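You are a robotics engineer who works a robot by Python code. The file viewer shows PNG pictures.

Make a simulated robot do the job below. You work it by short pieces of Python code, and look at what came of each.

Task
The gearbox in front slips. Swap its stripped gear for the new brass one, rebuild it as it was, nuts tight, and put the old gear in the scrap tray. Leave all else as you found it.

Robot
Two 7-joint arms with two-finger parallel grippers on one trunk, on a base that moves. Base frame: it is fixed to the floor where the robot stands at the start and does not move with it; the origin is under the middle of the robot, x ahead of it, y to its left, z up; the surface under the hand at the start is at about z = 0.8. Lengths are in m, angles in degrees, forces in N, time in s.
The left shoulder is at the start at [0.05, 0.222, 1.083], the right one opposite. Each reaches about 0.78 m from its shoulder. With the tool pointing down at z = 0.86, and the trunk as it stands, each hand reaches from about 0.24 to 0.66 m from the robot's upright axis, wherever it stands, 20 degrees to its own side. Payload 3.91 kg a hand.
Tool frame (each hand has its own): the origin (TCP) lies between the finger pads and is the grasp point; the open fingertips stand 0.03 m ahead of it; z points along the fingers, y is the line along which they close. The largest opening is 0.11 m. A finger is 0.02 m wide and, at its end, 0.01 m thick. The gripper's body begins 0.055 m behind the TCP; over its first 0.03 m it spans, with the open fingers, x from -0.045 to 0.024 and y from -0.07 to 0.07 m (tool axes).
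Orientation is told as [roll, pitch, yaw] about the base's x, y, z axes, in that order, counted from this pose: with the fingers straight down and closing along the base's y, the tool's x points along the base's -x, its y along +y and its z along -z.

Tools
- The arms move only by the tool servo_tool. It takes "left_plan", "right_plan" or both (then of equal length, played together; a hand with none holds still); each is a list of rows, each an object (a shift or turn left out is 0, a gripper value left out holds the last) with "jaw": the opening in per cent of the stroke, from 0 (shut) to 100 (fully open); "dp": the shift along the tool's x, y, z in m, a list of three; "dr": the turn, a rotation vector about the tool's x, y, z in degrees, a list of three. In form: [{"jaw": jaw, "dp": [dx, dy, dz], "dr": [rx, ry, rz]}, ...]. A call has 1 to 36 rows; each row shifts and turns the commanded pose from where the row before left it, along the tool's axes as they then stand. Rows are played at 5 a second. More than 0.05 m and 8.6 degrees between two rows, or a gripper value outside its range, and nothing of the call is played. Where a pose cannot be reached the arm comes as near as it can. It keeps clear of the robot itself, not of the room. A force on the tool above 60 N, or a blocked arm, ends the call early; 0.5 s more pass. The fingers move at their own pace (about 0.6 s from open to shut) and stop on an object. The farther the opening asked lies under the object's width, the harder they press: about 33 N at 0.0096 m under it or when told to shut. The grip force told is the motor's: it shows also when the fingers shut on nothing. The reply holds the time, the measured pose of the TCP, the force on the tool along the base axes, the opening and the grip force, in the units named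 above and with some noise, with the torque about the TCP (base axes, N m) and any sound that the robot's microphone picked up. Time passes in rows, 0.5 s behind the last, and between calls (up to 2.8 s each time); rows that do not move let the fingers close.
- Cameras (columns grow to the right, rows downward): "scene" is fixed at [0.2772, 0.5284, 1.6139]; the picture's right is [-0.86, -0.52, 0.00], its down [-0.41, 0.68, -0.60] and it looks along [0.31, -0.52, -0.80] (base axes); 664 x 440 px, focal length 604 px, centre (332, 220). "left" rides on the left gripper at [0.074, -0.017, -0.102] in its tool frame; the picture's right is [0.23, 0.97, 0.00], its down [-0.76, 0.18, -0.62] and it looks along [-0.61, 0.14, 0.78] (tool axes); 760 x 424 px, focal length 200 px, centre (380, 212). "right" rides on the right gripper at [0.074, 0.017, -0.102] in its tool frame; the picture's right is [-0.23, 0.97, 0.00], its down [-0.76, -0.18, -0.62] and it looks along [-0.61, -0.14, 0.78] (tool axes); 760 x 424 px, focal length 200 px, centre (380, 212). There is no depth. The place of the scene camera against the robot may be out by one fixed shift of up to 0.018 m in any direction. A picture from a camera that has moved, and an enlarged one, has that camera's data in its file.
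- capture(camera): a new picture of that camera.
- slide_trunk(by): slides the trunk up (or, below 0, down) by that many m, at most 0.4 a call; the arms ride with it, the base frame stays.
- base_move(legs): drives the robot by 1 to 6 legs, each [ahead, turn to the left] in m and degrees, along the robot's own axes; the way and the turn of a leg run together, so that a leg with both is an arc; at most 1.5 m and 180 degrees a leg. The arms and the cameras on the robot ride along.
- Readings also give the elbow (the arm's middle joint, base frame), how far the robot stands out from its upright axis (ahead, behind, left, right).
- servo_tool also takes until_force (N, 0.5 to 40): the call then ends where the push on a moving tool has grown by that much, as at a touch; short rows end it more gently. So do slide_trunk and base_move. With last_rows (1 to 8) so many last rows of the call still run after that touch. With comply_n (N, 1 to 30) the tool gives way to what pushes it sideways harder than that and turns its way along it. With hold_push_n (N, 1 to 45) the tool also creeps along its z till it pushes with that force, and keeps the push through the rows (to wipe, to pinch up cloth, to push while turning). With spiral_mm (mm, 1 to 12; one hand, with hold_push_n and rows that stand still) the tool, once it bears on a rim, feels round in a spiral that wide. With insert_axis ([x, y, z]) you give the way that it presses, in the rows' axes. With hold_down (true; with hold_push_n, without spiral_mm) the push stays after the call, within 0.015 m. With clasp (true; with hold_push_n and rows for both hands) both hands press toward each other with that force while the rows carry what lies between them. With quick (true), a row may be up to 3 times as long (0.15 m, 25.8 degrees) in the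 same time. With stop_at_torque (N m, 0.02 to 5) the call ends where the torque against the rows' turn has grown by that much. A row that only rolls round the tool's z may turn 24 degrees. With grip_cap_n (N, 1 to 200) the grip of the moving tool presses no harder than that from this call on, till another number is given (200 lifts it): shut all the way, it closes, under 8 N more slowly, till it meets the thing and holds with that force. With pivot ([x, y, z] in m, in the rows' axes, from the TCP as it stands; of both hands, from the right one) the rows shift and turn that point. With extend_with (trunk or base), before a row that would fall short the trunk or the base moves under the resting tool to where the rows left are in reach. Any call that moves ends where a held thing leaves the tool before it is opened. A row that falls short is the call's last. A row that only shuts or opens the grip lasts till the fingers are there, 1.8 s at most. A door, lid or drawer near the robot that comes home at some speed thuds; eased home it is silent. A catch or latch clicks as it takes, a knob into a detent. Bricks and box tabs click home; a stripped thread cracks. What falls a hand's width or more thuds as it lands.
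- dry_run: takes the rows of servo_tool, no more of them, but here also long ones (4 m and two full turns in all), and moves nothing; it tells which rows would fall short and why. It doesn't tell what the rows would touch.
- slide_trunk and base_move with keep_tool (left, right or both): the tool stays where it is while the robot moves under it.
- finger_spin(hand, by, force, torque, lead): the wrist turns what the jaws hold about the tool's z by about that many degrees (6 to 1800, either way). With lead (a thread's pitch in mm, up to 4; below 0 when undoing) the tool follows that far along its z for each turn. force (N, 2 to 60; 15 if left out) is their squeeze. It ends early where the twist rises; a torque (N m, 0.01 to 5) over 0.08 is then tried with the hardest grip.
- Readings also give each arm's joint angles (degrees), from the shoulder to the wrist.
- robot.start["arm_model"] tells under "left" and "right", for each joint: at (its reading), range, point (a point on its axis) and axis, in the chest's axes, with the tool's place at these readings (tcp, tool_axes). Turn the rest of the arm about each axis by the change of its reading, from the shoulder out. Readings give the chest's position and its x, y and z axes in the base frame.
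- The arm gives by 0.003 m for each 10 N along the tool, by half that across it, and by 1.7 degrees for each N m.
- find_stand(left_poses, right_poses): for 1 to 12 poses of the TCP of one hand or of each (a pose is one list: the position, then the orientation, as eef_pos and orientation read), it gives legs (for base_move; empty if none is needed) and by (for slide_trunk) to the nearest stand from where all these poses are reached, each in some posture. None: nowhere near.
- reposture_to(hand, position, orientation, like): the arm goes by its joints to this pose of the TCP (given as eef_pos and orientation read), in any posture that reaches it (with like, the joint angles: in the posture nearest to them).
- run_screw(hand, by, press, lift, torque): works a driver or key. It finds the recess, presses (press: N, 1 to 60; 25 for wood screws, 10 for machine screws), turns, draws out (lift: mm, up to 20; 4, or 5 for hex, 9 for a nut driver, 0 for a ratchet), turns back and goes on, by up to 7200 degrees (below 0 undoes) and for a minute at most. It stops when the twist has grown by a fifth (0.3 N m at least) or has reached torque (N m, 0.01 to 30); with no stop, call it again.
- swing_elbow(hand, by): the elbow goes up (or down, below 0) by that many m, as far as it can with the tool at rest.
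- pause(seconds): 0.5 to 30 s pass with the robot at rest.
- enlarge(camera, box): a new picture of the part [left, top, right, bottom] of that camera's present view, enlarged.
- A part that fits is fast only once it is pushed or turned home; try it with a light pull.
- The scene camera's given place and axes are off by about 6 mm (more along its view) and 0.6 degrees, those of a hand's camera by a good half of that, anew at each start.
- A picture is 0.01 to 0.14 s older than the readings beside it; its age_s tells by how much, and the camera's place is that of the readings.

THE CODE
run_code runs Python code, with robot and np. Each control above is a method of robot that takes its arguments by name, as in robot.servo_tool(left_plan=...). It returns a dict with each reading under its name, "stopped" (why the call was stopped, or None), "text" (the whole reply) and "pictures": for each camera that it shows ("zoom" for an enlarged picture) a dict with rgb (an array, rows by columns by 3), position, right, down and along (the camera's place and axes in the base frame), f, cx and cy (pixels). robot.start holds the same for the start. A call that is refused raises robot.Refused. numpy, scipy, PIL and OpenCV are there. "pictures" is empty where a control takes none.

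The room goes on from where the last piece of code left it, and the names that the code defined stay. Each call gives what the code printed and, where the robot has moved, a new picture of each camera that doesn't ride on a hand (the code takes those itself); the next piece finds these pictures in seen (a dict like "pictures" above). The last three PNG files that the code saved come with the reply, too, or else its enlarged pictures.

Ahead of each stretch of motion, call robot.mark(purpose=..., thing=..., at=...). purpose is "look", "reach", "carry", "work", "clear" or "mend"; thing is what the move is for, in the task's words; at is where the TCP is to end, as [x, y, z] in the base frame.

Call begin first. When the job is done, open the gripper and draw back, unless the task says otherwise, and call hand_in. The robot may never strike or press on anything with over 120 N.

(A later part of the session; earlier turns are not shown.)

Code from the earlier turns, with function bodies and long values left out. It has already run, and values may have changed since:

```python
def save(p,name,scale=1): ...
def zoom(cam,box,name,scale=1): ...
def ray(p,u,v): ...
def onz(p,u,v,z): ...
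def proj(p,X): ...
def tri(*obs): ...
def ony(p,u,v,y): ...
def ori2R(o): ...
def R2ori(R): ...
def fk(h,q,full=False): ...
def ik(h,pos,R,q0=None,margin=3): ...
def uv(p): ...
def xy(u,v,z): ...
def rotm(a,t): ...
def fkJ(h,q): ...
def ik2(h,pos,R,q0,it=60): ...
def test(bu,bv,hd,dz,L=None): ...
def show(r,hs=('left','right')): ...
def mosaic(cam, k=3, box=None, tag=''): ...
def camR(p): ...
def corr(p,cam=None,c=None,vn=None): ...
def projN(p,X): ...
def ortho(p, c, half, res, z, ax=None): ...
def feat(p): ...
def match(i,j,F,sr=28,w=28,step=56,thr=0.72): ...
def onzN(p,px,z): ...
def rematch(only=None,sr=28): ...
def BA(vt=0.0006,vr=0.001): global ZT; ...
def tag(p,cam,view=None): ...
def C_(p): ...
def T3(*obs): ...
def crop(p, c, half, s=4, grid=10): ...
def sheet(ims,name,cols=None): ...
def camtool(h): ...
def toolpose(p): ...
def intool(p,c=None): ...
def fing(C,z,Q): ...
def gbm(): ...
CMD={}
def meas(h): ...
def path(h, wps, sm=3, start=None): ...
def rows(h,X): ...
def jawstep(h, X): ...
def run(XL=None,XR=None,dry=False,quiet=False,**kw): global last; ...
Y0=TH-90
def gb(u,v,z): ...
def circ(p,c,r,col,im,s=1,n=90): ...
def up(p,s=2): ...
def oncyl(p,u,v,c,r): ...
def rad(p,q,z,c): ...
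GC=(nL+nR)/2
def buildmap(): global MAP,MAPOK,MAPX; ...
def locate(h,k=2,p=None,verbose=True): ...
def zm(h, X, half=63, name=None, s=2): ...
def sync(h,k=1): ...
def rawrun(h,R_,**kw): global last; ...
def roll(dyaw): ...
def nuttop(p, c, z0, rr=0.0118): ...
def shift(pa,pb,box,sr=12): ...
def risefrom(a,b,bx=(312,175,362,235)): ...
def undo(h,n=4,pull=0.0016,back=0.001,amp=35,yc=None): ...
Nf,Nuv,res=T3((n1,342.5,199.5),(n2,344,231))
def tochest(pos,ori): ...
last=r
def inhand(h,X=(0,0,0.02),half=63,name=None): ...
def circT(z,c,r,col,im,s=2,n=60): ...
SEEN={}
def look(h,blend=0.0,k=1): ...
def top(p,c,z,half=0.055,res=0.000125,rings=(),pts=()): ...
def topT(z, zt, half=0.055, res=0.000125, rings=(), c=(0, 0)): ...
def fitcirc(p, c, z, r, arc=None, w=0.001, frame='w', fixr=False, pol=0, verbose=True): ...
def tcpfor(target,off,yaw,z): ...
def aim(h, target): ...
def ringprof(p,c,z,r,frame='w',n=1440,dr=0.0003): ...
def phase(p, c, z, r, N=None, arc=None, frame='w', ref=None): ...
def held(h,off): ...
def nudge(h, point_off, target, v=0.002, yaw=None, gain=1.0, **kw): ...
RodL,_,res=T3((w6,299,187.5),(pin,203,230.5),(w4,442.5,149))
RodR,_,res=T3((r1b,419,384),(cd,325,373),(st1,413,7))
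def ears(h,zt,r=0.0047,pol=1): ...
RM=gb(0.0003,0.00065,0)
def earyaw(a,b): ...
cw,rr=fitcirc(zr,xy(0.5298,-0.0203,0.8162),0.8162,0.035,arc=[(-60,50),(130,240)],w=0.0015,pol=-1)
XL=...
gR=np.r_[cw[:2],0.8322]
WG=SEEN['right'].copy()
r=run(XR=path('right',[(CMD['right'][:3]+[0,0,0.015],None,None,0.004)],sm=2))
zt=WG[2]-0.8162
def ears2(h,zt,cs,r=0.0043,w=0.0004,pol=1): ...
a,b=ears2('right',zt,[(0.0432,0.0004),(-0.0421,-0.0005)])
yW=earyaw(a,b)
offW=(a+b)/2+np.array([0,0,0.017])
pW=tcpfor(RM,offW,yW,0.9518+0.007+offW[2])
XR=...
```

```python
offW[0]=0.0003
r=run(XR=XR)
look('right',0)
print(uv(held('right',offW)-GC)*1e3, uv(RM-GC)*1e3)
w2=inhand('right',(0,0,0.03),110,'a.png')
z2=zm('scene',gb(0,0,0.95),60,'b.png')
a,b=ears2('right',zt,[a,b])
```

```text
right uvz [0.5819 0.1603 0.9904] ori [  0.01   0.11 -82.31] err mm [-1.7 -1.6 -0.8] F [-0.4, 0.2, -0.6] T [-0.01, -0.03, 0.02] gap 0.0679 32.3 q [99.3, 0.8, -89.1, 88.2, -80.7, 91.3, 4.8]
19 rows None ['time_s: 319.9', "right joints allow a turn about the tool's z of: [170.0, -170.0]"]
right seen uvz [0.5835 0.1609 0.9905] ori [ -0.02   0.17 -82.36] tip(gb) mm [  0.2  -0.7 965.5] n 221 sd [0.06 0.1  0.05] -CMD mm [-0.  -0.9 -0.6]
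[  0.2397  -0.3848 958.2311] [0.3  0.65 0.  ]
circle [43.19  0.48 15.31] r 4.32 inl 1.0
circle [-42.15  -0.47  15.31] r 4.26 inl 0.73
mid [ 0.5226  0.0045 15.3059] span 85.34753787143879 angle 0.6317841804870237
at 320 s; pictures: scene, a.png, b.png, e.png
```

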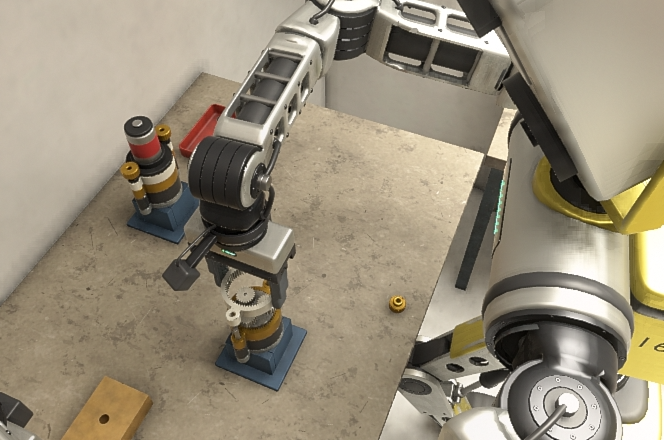

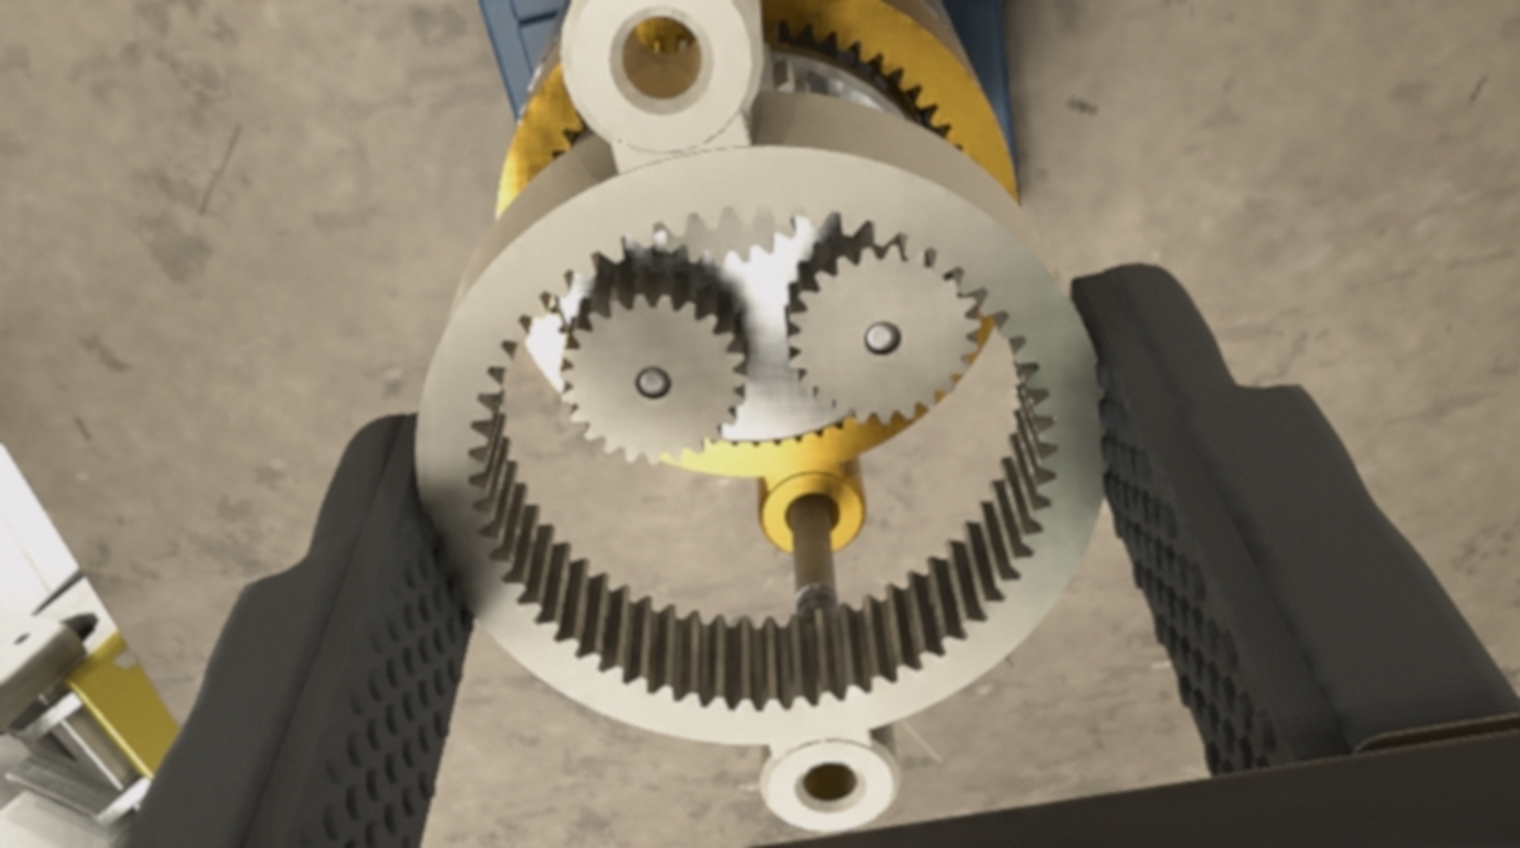

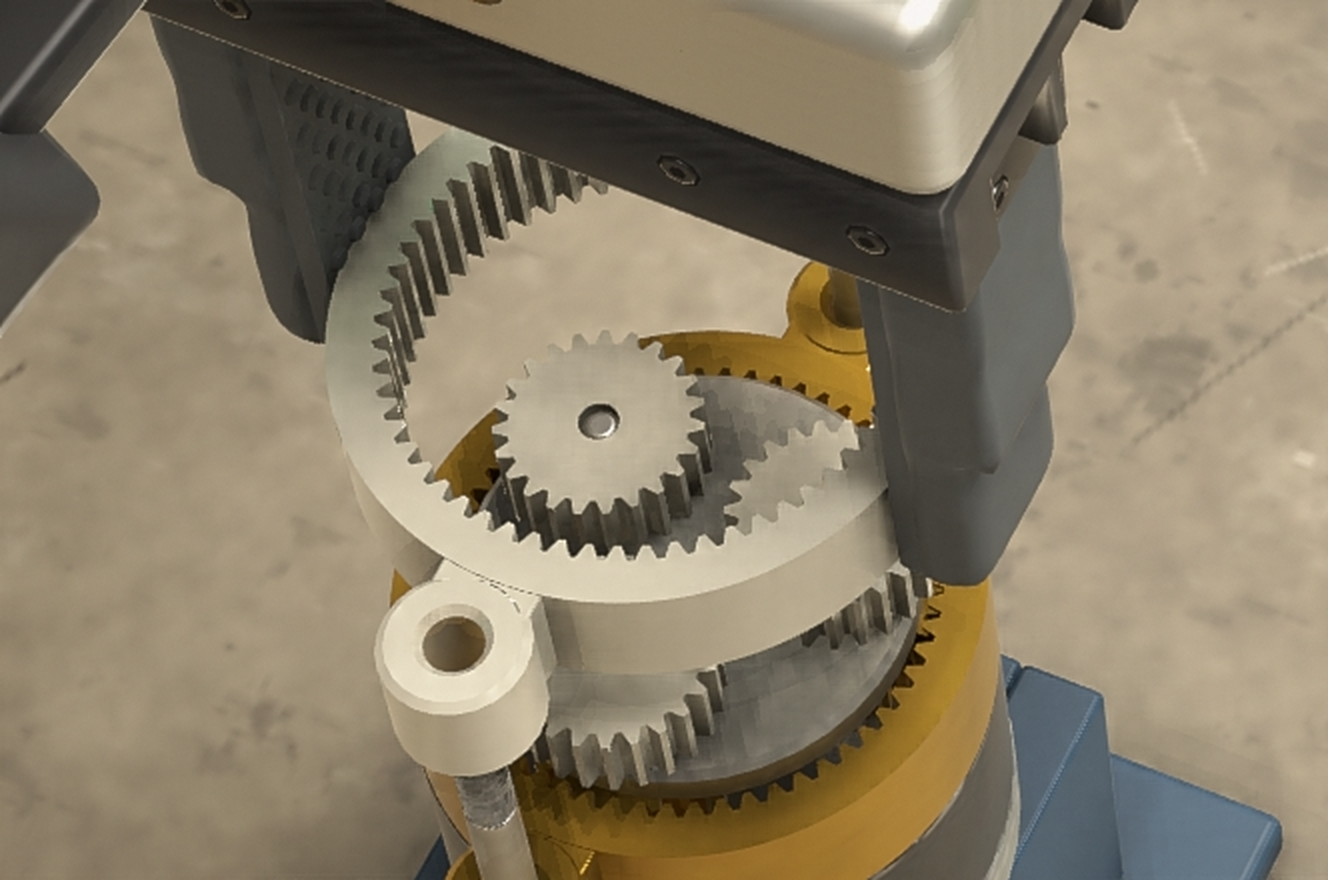

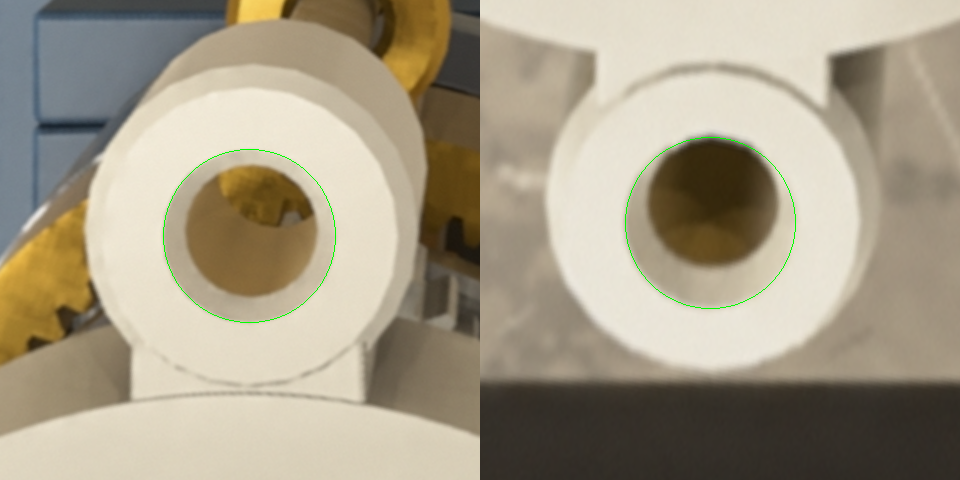

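```python
T=RM.copy();T[2]=0.9535
r=nudge('right',offW,T,v=0.0025,yaw=yW,until_force=4);assert not r['stopped']
e=np.linalg.norm((held('right',offW)-T)[:2]);print(e)
if e<0.0006:
    T[2]=0.9345
    r=nudge('right',offW,T,v=0.002,until_force=4)
w2=inhand('right',(0,0,0.03),110,'a.png')
z2=zm('scene',gb(0,0,0.94),60,'b.png')
```

```text
right uvz [0.5834 0.1607 0.986 ] ori [  0.09  -0.45 -82.26] err mm [-0.2 -2.3 -0.4] F [-0.1, 1.3, -1.1] T [0.01, -0.01, 0.01] gap 0.0679 32.8 q [99.0, 0.2, -89.7, 87.8, -81.1, 91.2, 4.8]
2 rows None ['time_s: 320.8', "right joints allow a turn about the tool's z of: [170.0, -170.0]"]
right seen uvz [0.584  0.1621 0.9853] ori [  0.15  -0.32 -82.38] tip(gb) mm [  0.8   0.2 960.3] n 217 sd [0.06 0.1  0.05] -CMD mm [ 0.4 -0.9 -1.1]
  held point [  0.84   0.5  953.01] wanted [  0.3    0.65 953.5 ]
0.0005625005991533067
right uvz [0.583  0.1602 0.967 ] ori [  0.26  -0.33 -82.27] err mm [-0.1 -2.9 -0.9] F [1.3, 0.4, -0.2] T [-0.04, -0.08, 0.1] gap 0.0679 33.1 q [97.3, 0.3, -91.3, 88.7, -82.9, 89.4, 5.3]
10 rows None ['time_s: 323.1', "right joints allow a turn about the tool's z of: [170.0, -170.0]"]
right seen uvz [0.5831 0.1619 0.9664] ori [  0.33  -0.3  -82.27] tip(gb) mm [ -0.    0.1 941.4] n 210 sd [0.06 0.1  0.05] -CMD mm [ 0.  -1.2 -1.5]
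  held point [  0.02   0.37 934.05] wanted [  0.3    0.65 934.5 ]
at 323 s; pictures: scene, a.png, b.png
```

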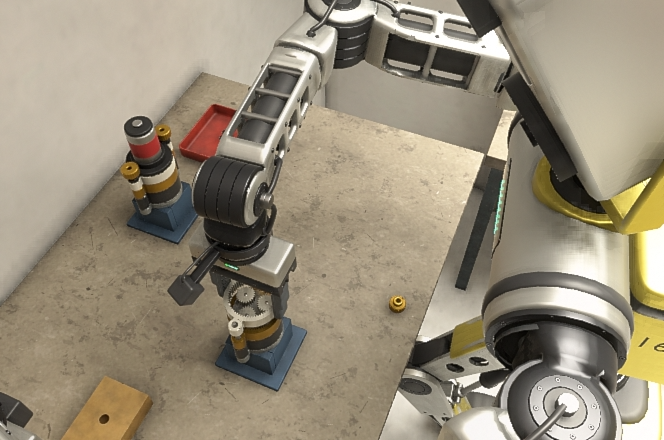

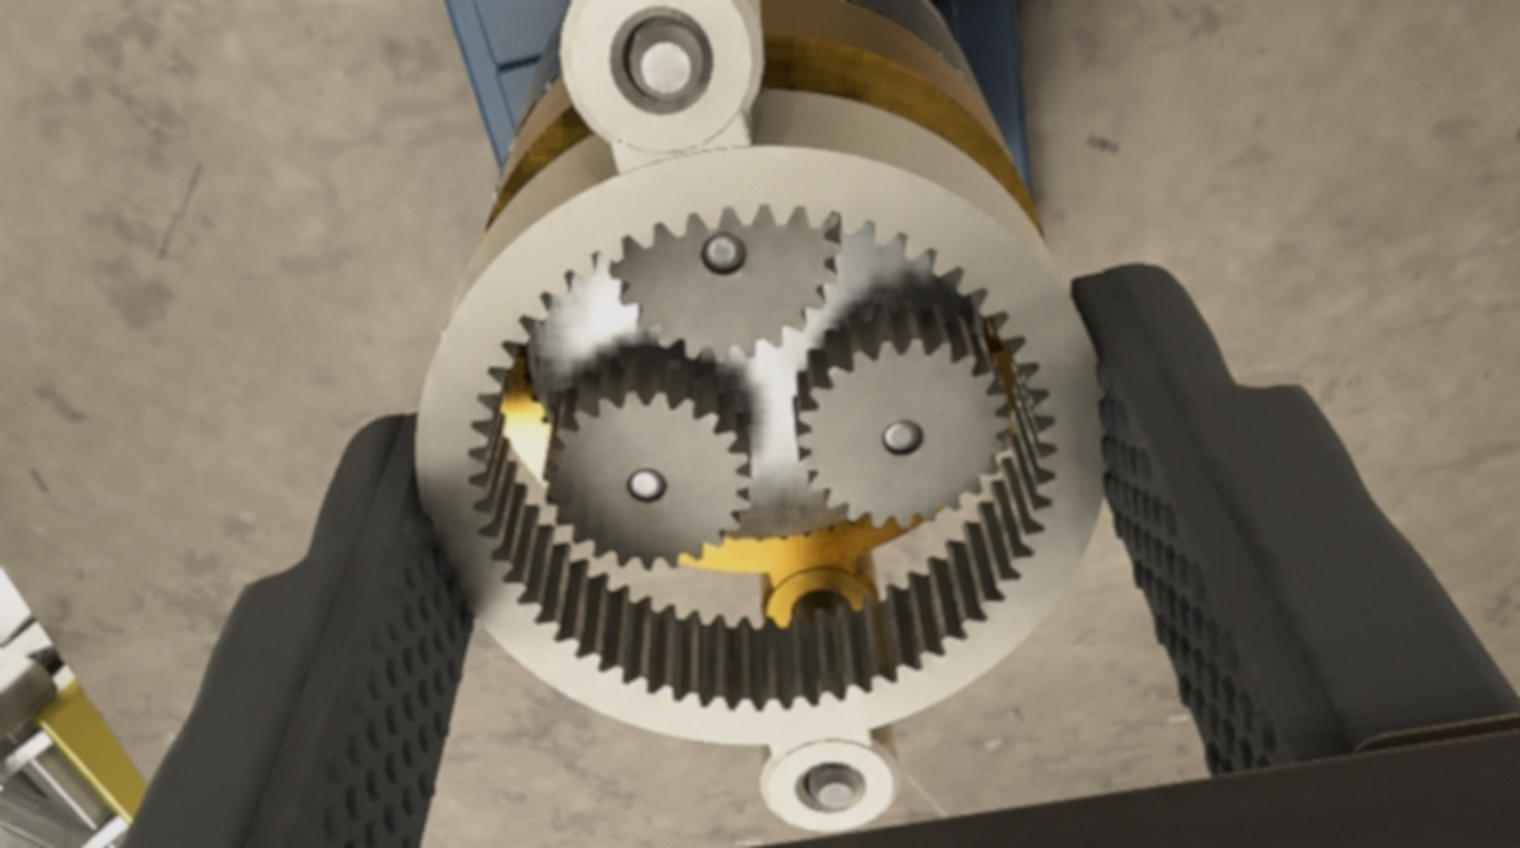

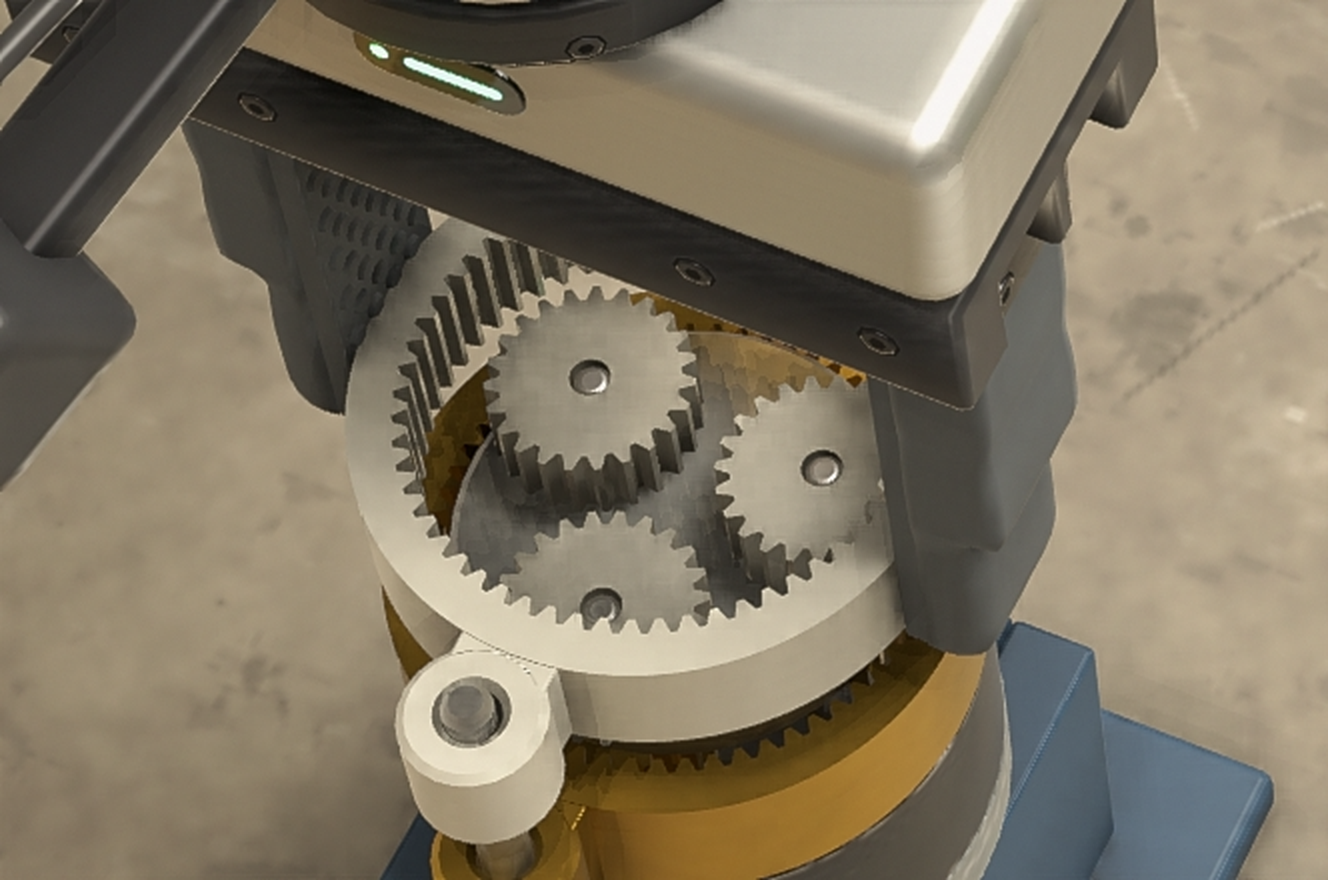

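```python
r=nudge('right',offW,gb(0.0002,0.0006,0.9142),v=0.0018,yaw=-82.35,until_force=5)
w2=inhand('right',(0,0,0.03),110,'a.png')
z2=zm('scene',gb(0,0,0.93),60,'b.png')
```

```text
right uvz [0.5825 0.1616 0.9477] ori [ -0.16   0.07 -82.18] err mm [-1.  -1.6 -0.4] F [2.3, 1.1, 1.9] T [0.09, -0.11, 0.01] gap 0.0679 33.5 q [95.4, 0.6, -92.7, 89.0, -84.5, 87.5, 5.3]
12 rows None ['time_s: 325.9', "right joints allow a turn about the tool's z of: [170.0, -170.0]"]
right seen uvz [0.5833 0.1618 0.9481] ori [ -0.06   0.11 -82.25] tip(gb) mm [  0.    0.1 923.1] n 184 sd [0.06 0.1  0.05] -CMD mm [-0.1 -1.4  0.1]
  held point [  0.02   0.46 915.76] wanted [  0.2   0.6 914.2]
at 326 s; pictures: scene, a.png, b.png
```

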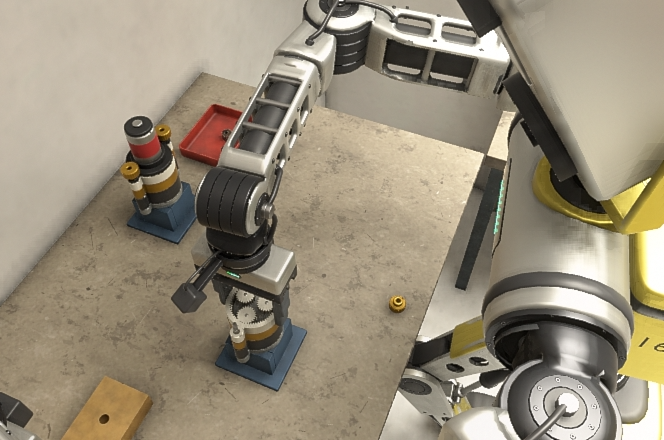

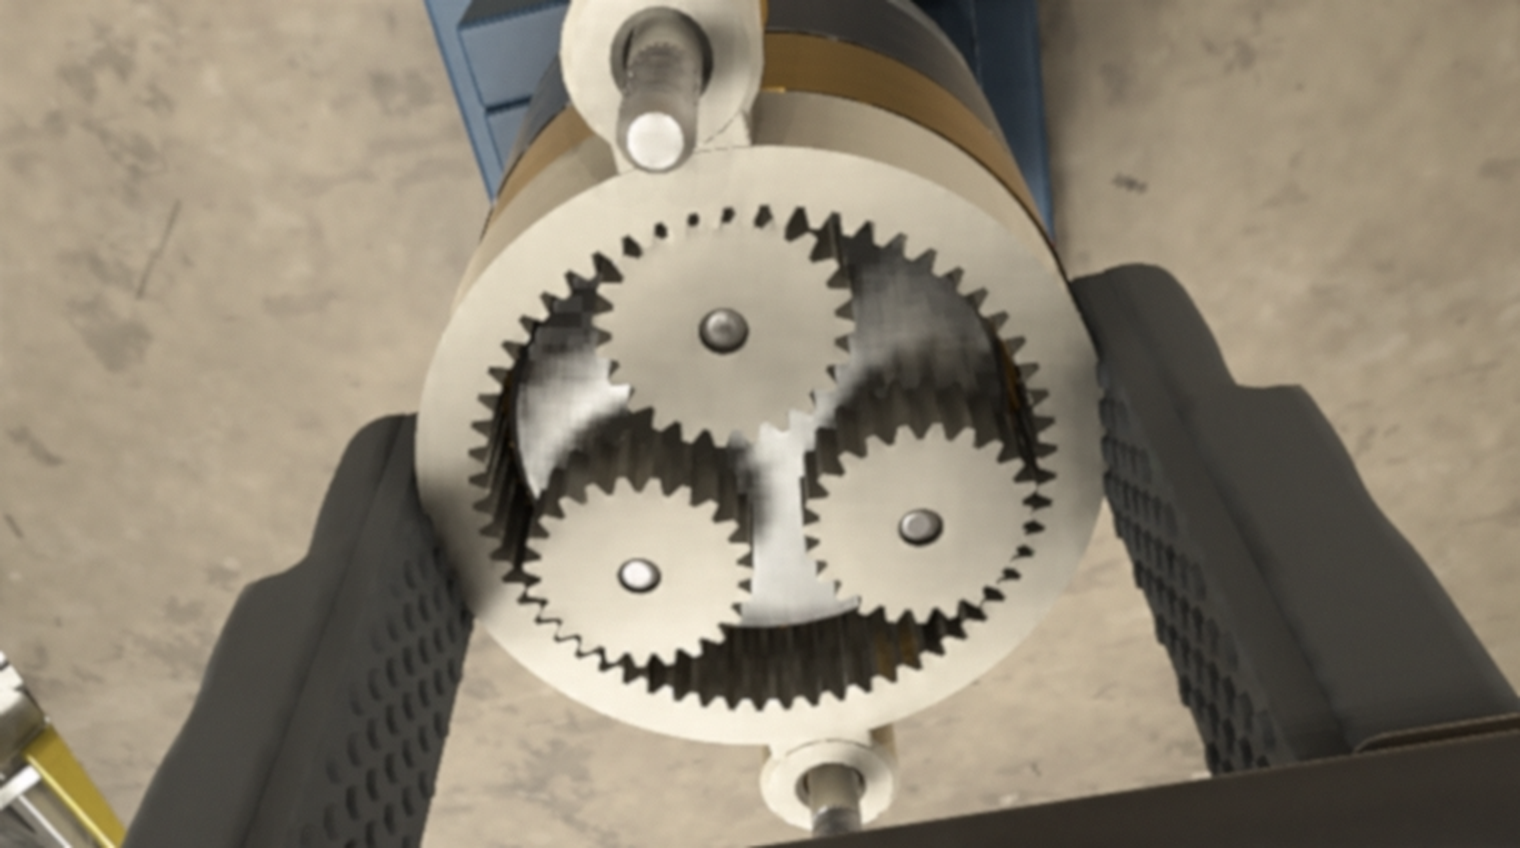

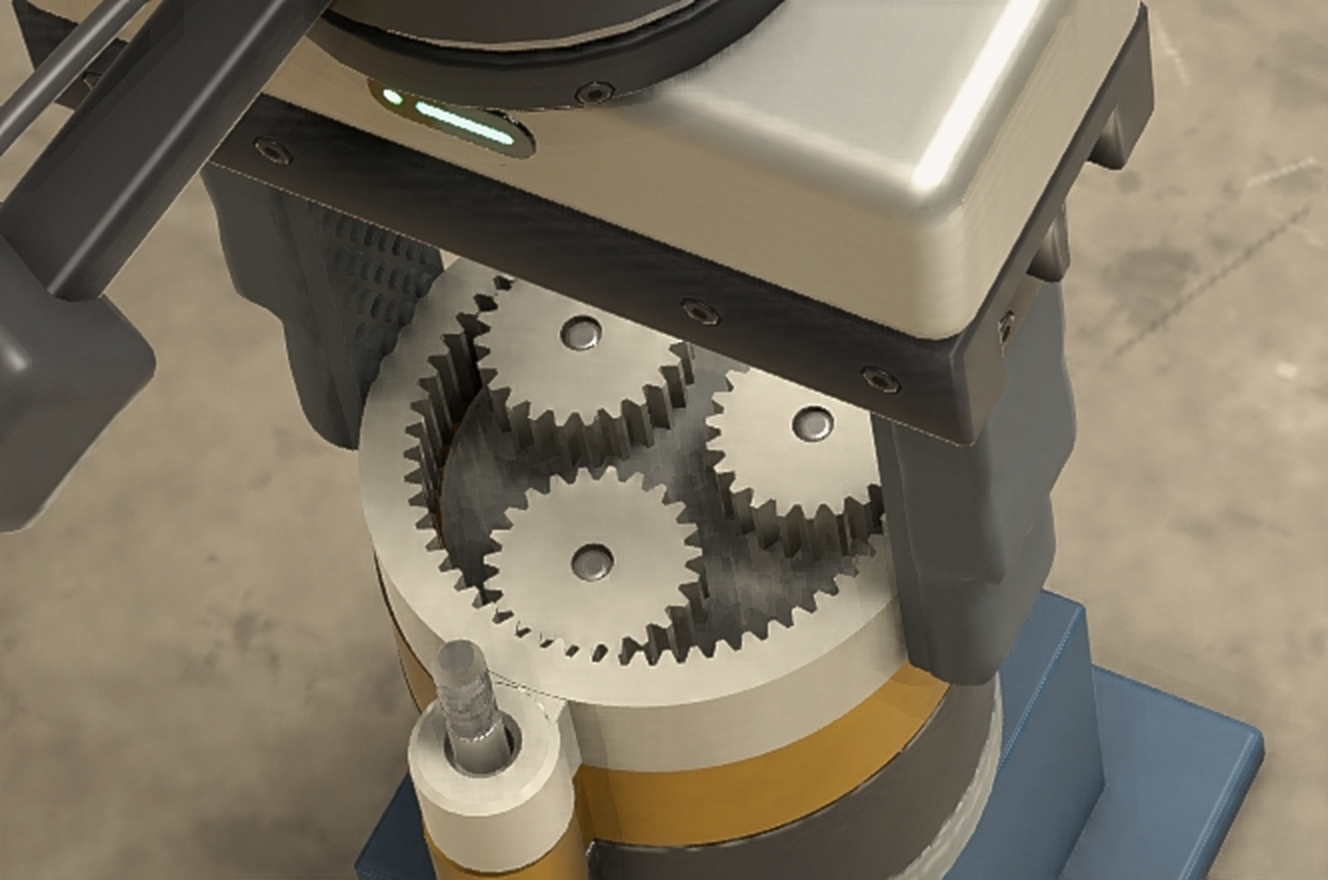

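```python
sync('right');p0=CMD['right'][:3].copy()
robot.mark(purpose='clear',thing='white ring gear',at=[float(x) for x in gb(0,-0.003,1.005)])
X=np.vstack([path('right',[(None,None,74,1)],sm=1)]*2+[path('right',[(p0+[0,0,0.025],None,74,0.012),(gb(0,-0.003,1.005),None,74,0.02)],sm=2)])
X[:,6]=74
r=run(XR=X)
look('right',1.0)
zr=zm('right',gb(0,0,0.932),75,'a.png')
z2=zm('scene',gb(0,0,0.93),60,'b.png')
for nm,P in (('L',RodL),('R',RodR)):
    P=P.copy();P[2]=0.9518;ze=zm('right',P,63);c,_=fitcirc(ze,P,0.9518,0.002,w=0.0008,pol=-1)
    globals()['rod'+nm]=c;globals()['im'+nm]=top(ze,c,0.9518,0.01,0.00004,rings=(_,))
sheet([imL,imR],'e.png')
```

```text
right seen uvz [0.5833 0.1618 0.9481] ori [ -0.07   0.11 -82.25] tip(gb) mm [  0.1   0.1 923.1] n 195 sd [0.06 0.1  0.04] -CMD mm [-0.1 -1.4  0.1]
right uvz [0.5841 0.1603 1.0025] ori [ -0.41  -0.13 -82.19] err mm [ 0.9  1.6 -2.5] F [-0.3, -0.6, 0.1] T [-0.01, 0.02, 0.01] gap 0.0818 0.1 q [100.2, 0.6, -87.9, 87.3, -79.4, 92.8, 4.2]
7 rows None ['time_s: 327.9', "right joints allow a turn about the tool's z of: [200.0, -170.0]"]
right seen uvz [0.5838 0.1602 1.002 ] ori [ -0.5   -0.04 -82.26] tip(gb) mm [  0.3  -1.5 977. ] n 252 sd [0.07 0.08 0.05] -CMD mm [ 0.5  1.5 -3. ]
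circle [  0.84  43.06 951.8 ] r 2.0 inl 1.0
circle [ -0.1  -42.82 951.8 ] r 2.0 inl 0.92
at 328 s; pictures: scene, a.png, b.png, e.png
```

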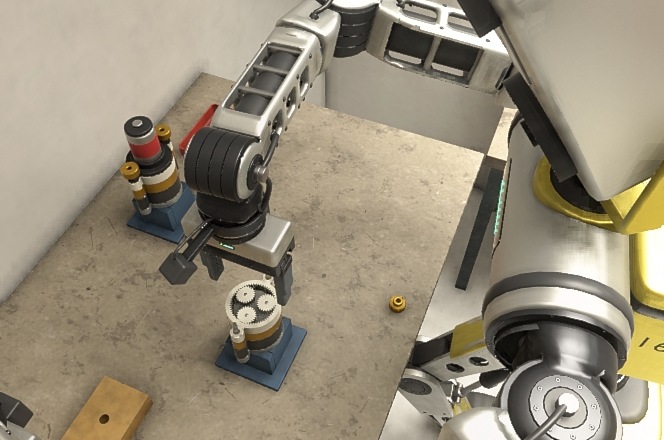

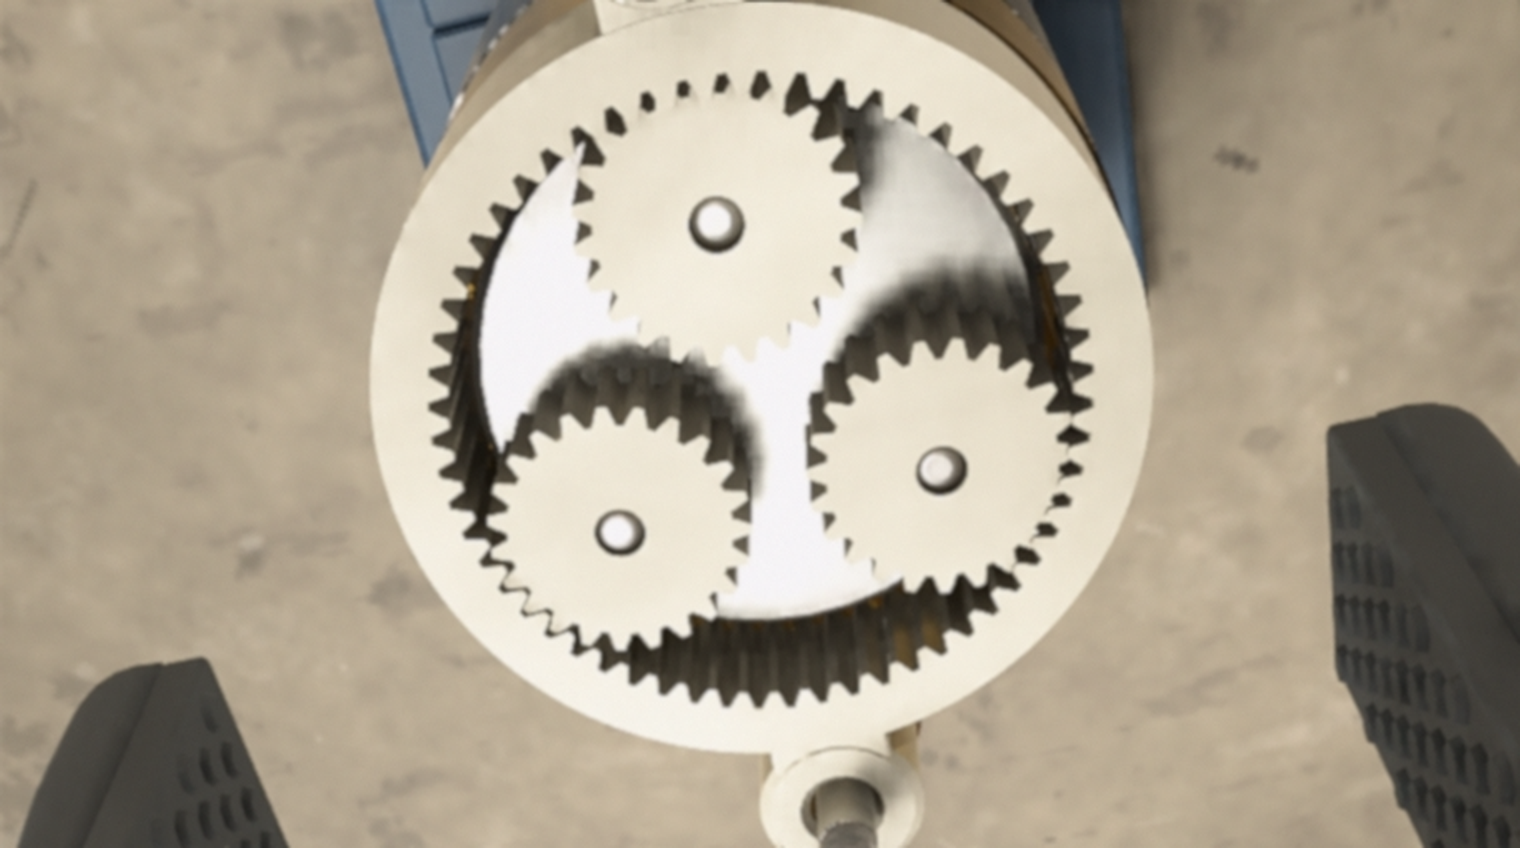

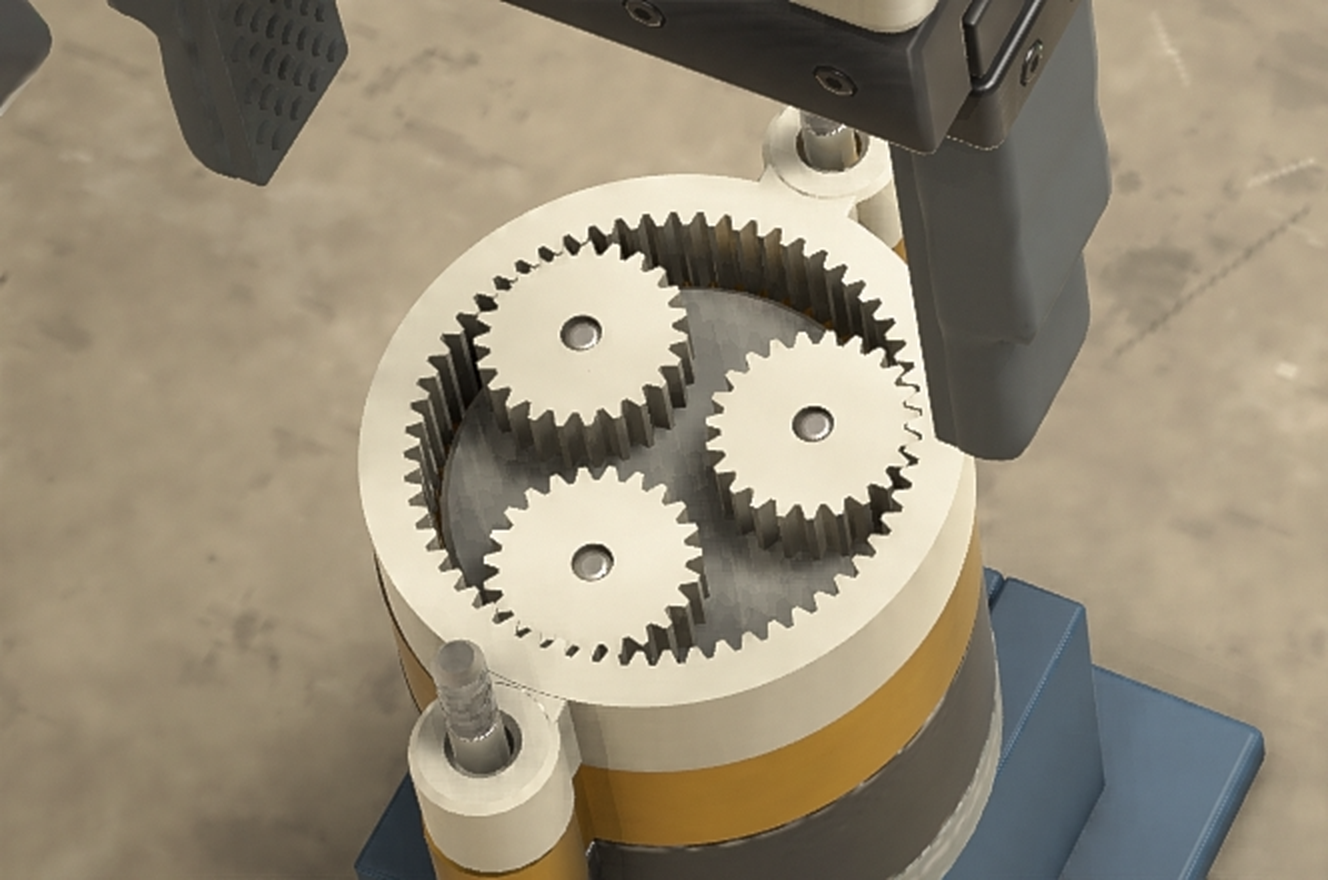

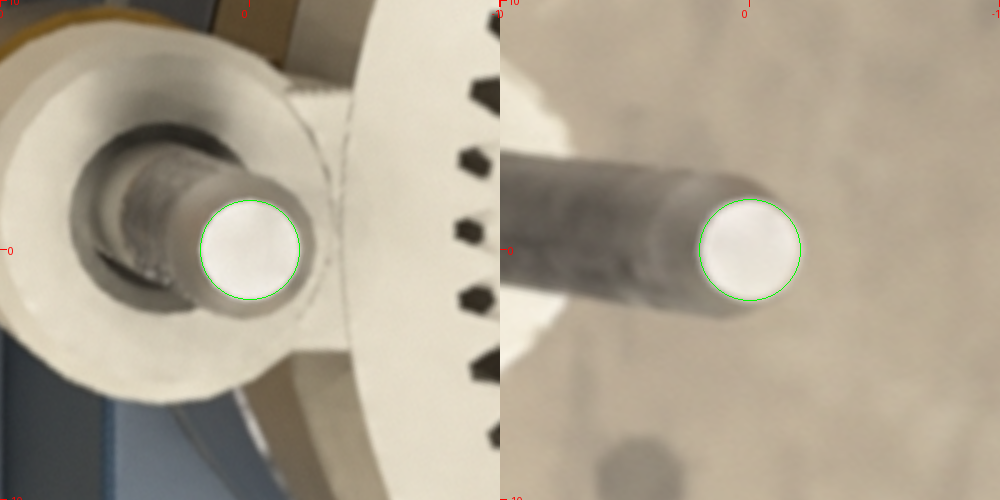

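```python
RM2=(rodL+rodR)/2;RANG2=np.degrees(np.arctan2(*(rodL-rodR)[[1,0]]));print(uv(RM2-GC)*1e3,RANG2)
cs=[]
for px in [(716,224),(941,469),(620,532)]:
    P=onz(corr(zr),px[0]/2,px[1]/2,0.932)
    c,_=fitcirc(zr,P,0.932,0.0023,w=0.0005,pol=1);cs.append(c)
PW=np.mean(cs,0);print('white planets centre',uv(PW-GC)*1e3)
c,rr=fitcirc(zr,gb(0,0,0.9325),0.9325,0.035,arc=[(-60,50),(130,240)],w=0.0012,pol=-1)
look('left',0)
zf=0.8875-0.0506
m1=zm('left',xy(0.7185,0.441,0.906),63);cs_,_=fitcirc(m1,xy(0.7185,0.441,0.9061),0.9061,0.0055,w=0.002,pol=-1);print(uv(cs_))
m2=zm('left',xy(0.7185,0.484,zf),63);ce_,_=fitcirc(m2,xy(0.7185,0.484,zf),zf,0.0042,w=0.0015);print(uv(ce_))
m3=zm('left',xy(0.7185,0.455,zf),90);cf_,_=fitcirc(m3,xy(0.7185,0.441,zf),zf,0.035,arc=[(-20,70),(110,200)],w=0.0015);print(uv(cf_))
sheet([top(m1,cs_,0.9061,0.025,0.0001,rings=(0.0055,)),top(m2,ce_,zf,0.025,0.0001,rings=(0.0042,)),top(m3,cf_,zf,0.05,0.0002,rings=(_,))],'e.png')
print(Nf,uv(Nf))
XR=path('right',[(xy(0.53,0.07,1.0),None,None,0.03),(np.r_[Nf[:2],0.90],Y0,None,0.03),(np.r_[Nf[:2],0.832],Y0,None,0.015)],sm=3)
run(XR=XR,dry=True)
print(last['text'])
```

```text
[  0.3698   0.1162 951.8   ] 97.170369825176
circle [  0.13  18.08 932.  ] r 2.34 inl 0.98
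circle [ 15.18  -7.94 932.  ] r 2.35 inl 0.96
circle [-14.95  -7.57 932.  ] r 2.34 inl 0.89
white planets centre [  0.1165   0.8589 932.    ]
circle [  0.06   0.35 932.5 ] r 34.81 inl 0.93
left seen uvz [0.7173 0.4392 0.9468] ori [  0.27  -0.07 -81.94] tip(gb) mm [134.2 277.5 921.8] n 243 sd [0.07 0.05 0.03] -CMD mm [ 0.2 -0.3  0.1]
circle [135.89 278.82 906.1 ] r 6.68 inl 0.5
[0.7191 0.4405 0.9061]
circle [136.04 321.6  836.9 ] r 4.35 inl 0.99
[0.7193 0.4833 0.8369]
circle [135.25 280.18 836.9 ] r 34.59 inl 0.27
[0.7185 0.4419 0.8369]
[0.4191 0.0769 0.8167] [0.4257 0.0193 0.8167]
16 rows: every row is in reach
time_s: 327.9
left_eef_pos: [0.6522, 0.5329, 0.9465]
left_orientation: [0.3, -0.1, -81.9]
left_force: [-0.7, 0.0, -0.2]
left_torque: [-0.02, -0.01, -0.01]
left_finger_gap: 0.0663
left_finger_force: 0.0
left_joint angles: [88.8, 47.4, -84.9, 68.7, 87.8, -93.4, -75.4]
left_elbow: [0.3636, 0.5453, 1.1161]
right_eef_pos: [0.5571, 0.2382, 1.0013]
right_orientation: [-0.5, -0.2, -82.3]
right_force: [-0.3, -0.6, 0.1]
right_torque: [-0.01, 0.02, 0.01]
right_finger_gap: 0.0818
right_finger_force: 0.1
right_joint angles: [100.2, 0.6, -87.9, 87.3, -79.4, 92.8, 4.2]
right_elbow: [0.5988, -0.0464, 1.1718]
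right joints allow a turn about the tool's z of: [200.0, -170.0]
trunk travel left (down, up): [-0.362, 0.12]
robot x, y, heading: [0.2123, 0.064, 15.0]
stands out: [0.6, 0.293, 0.489, 0.293]
chest position: [0.215, 0.0642, 1.1204]
chest axes: [[0.967, 0.2549, 0.0], [-0.2549, 0.967, 0.0], [0.0, 0.0, 1.0]]
at 328 s; pictures: scene, e.png
```

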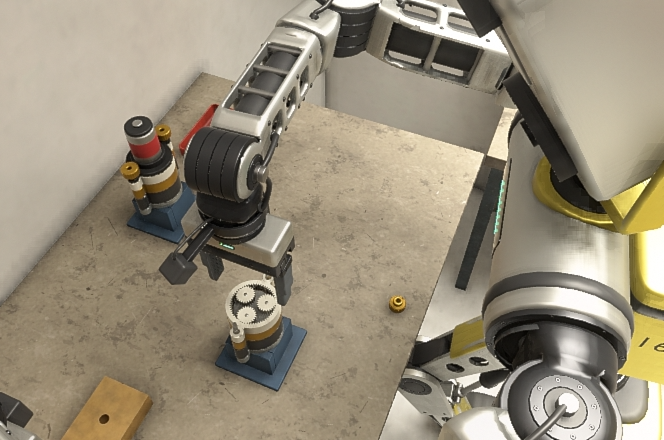

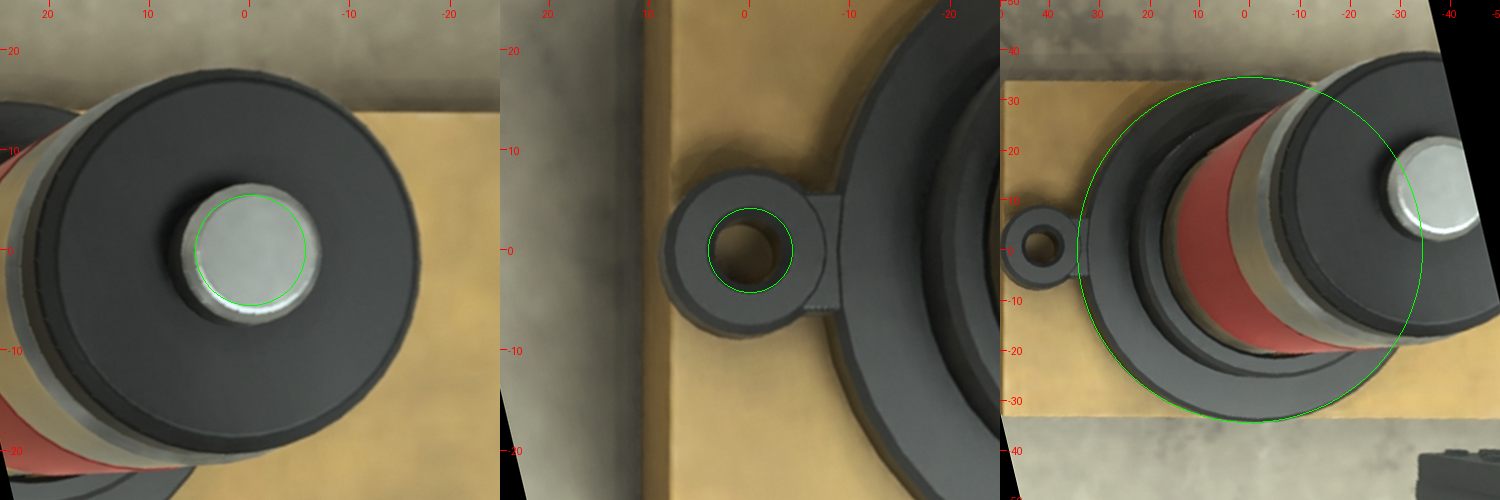

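```python
cs_,_=fitcirc(m1,xy(0.7186,0.4404,0.9061),0.9061,0.0068,w=0.0005,pol=-1);print(uv(cs_))
gM=xy(0.7187,0.4404,0.8875)
robot.mark(purpose='reach',thing='motor',at=[float(x) for x in gM])
XR=path('right',[(xy(0.53,0.07,1.0),None,40,0.03),(np.r_[Nf[:2],0.92],Y0,None,0.03),(np.r_[Nf[:2],0.885],Y0,None,0.015)],sm=3)
XL=path('left',[(aim('left',gM)+[0,0,0.03],-82.4,None,0.008),(aim('left',gM)+[0,0,0.0005],-82.4,None,0.006)],sm=2)
r=run(XL=XL,XR=XR)
look('left',0)
mi=inhand('left',(0.02,0,0.02),110,'a.png')
p=robot.capture(camera='right')['pictures']['right'];save(p,'b.png',2)
```

```text
circle [135.53 278.7  906.1 ] r 6.99 inl 0.86
[0.7188 0.4404 0.9061]
left uvz [0.7189 0.4407 0.8864] ori [  0.02   0.37 -82.39] err mm [ 0.4  0.1 -1.5] F [-0.7, 0.0, -0.4] T [-0.02, 0.0, -0.02] gap 0.0663 0.0 q [83.2, 46.5, -87.0, 67.2, 86.2, -86.5, -76.4]
right uvz [0.4247 0.0191 0.8872] ori [ -0.15   0.23 -82.16] err mm [-1.  -0.2  2.2] F [-0.7, -0.1, 0.2] T [0.0, 0.02, 0.01] gap 0.044 0.0 q [91.1, 17.0, -102.5, 139.6, -98.6, 81.2, 40.2]
13 rows None ['time_s: 330.9', "left joints allow a turn about the tool's z of: [90.0, -250.0]", "right joints allow a turn about the tool's z of: [130.0, -210.0]"]
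left seen uvz [0.719  0.4404 0.8872] ori [  0.     0.34 -82.44] tip(gb) mm [135.7 278.9 862.2] n 206 sd [0.06 0.03 0.03] -CMD mm [ 0.5 -0.3 -0.8]
at 331 s; pictures: scene, a.png, b.png
```

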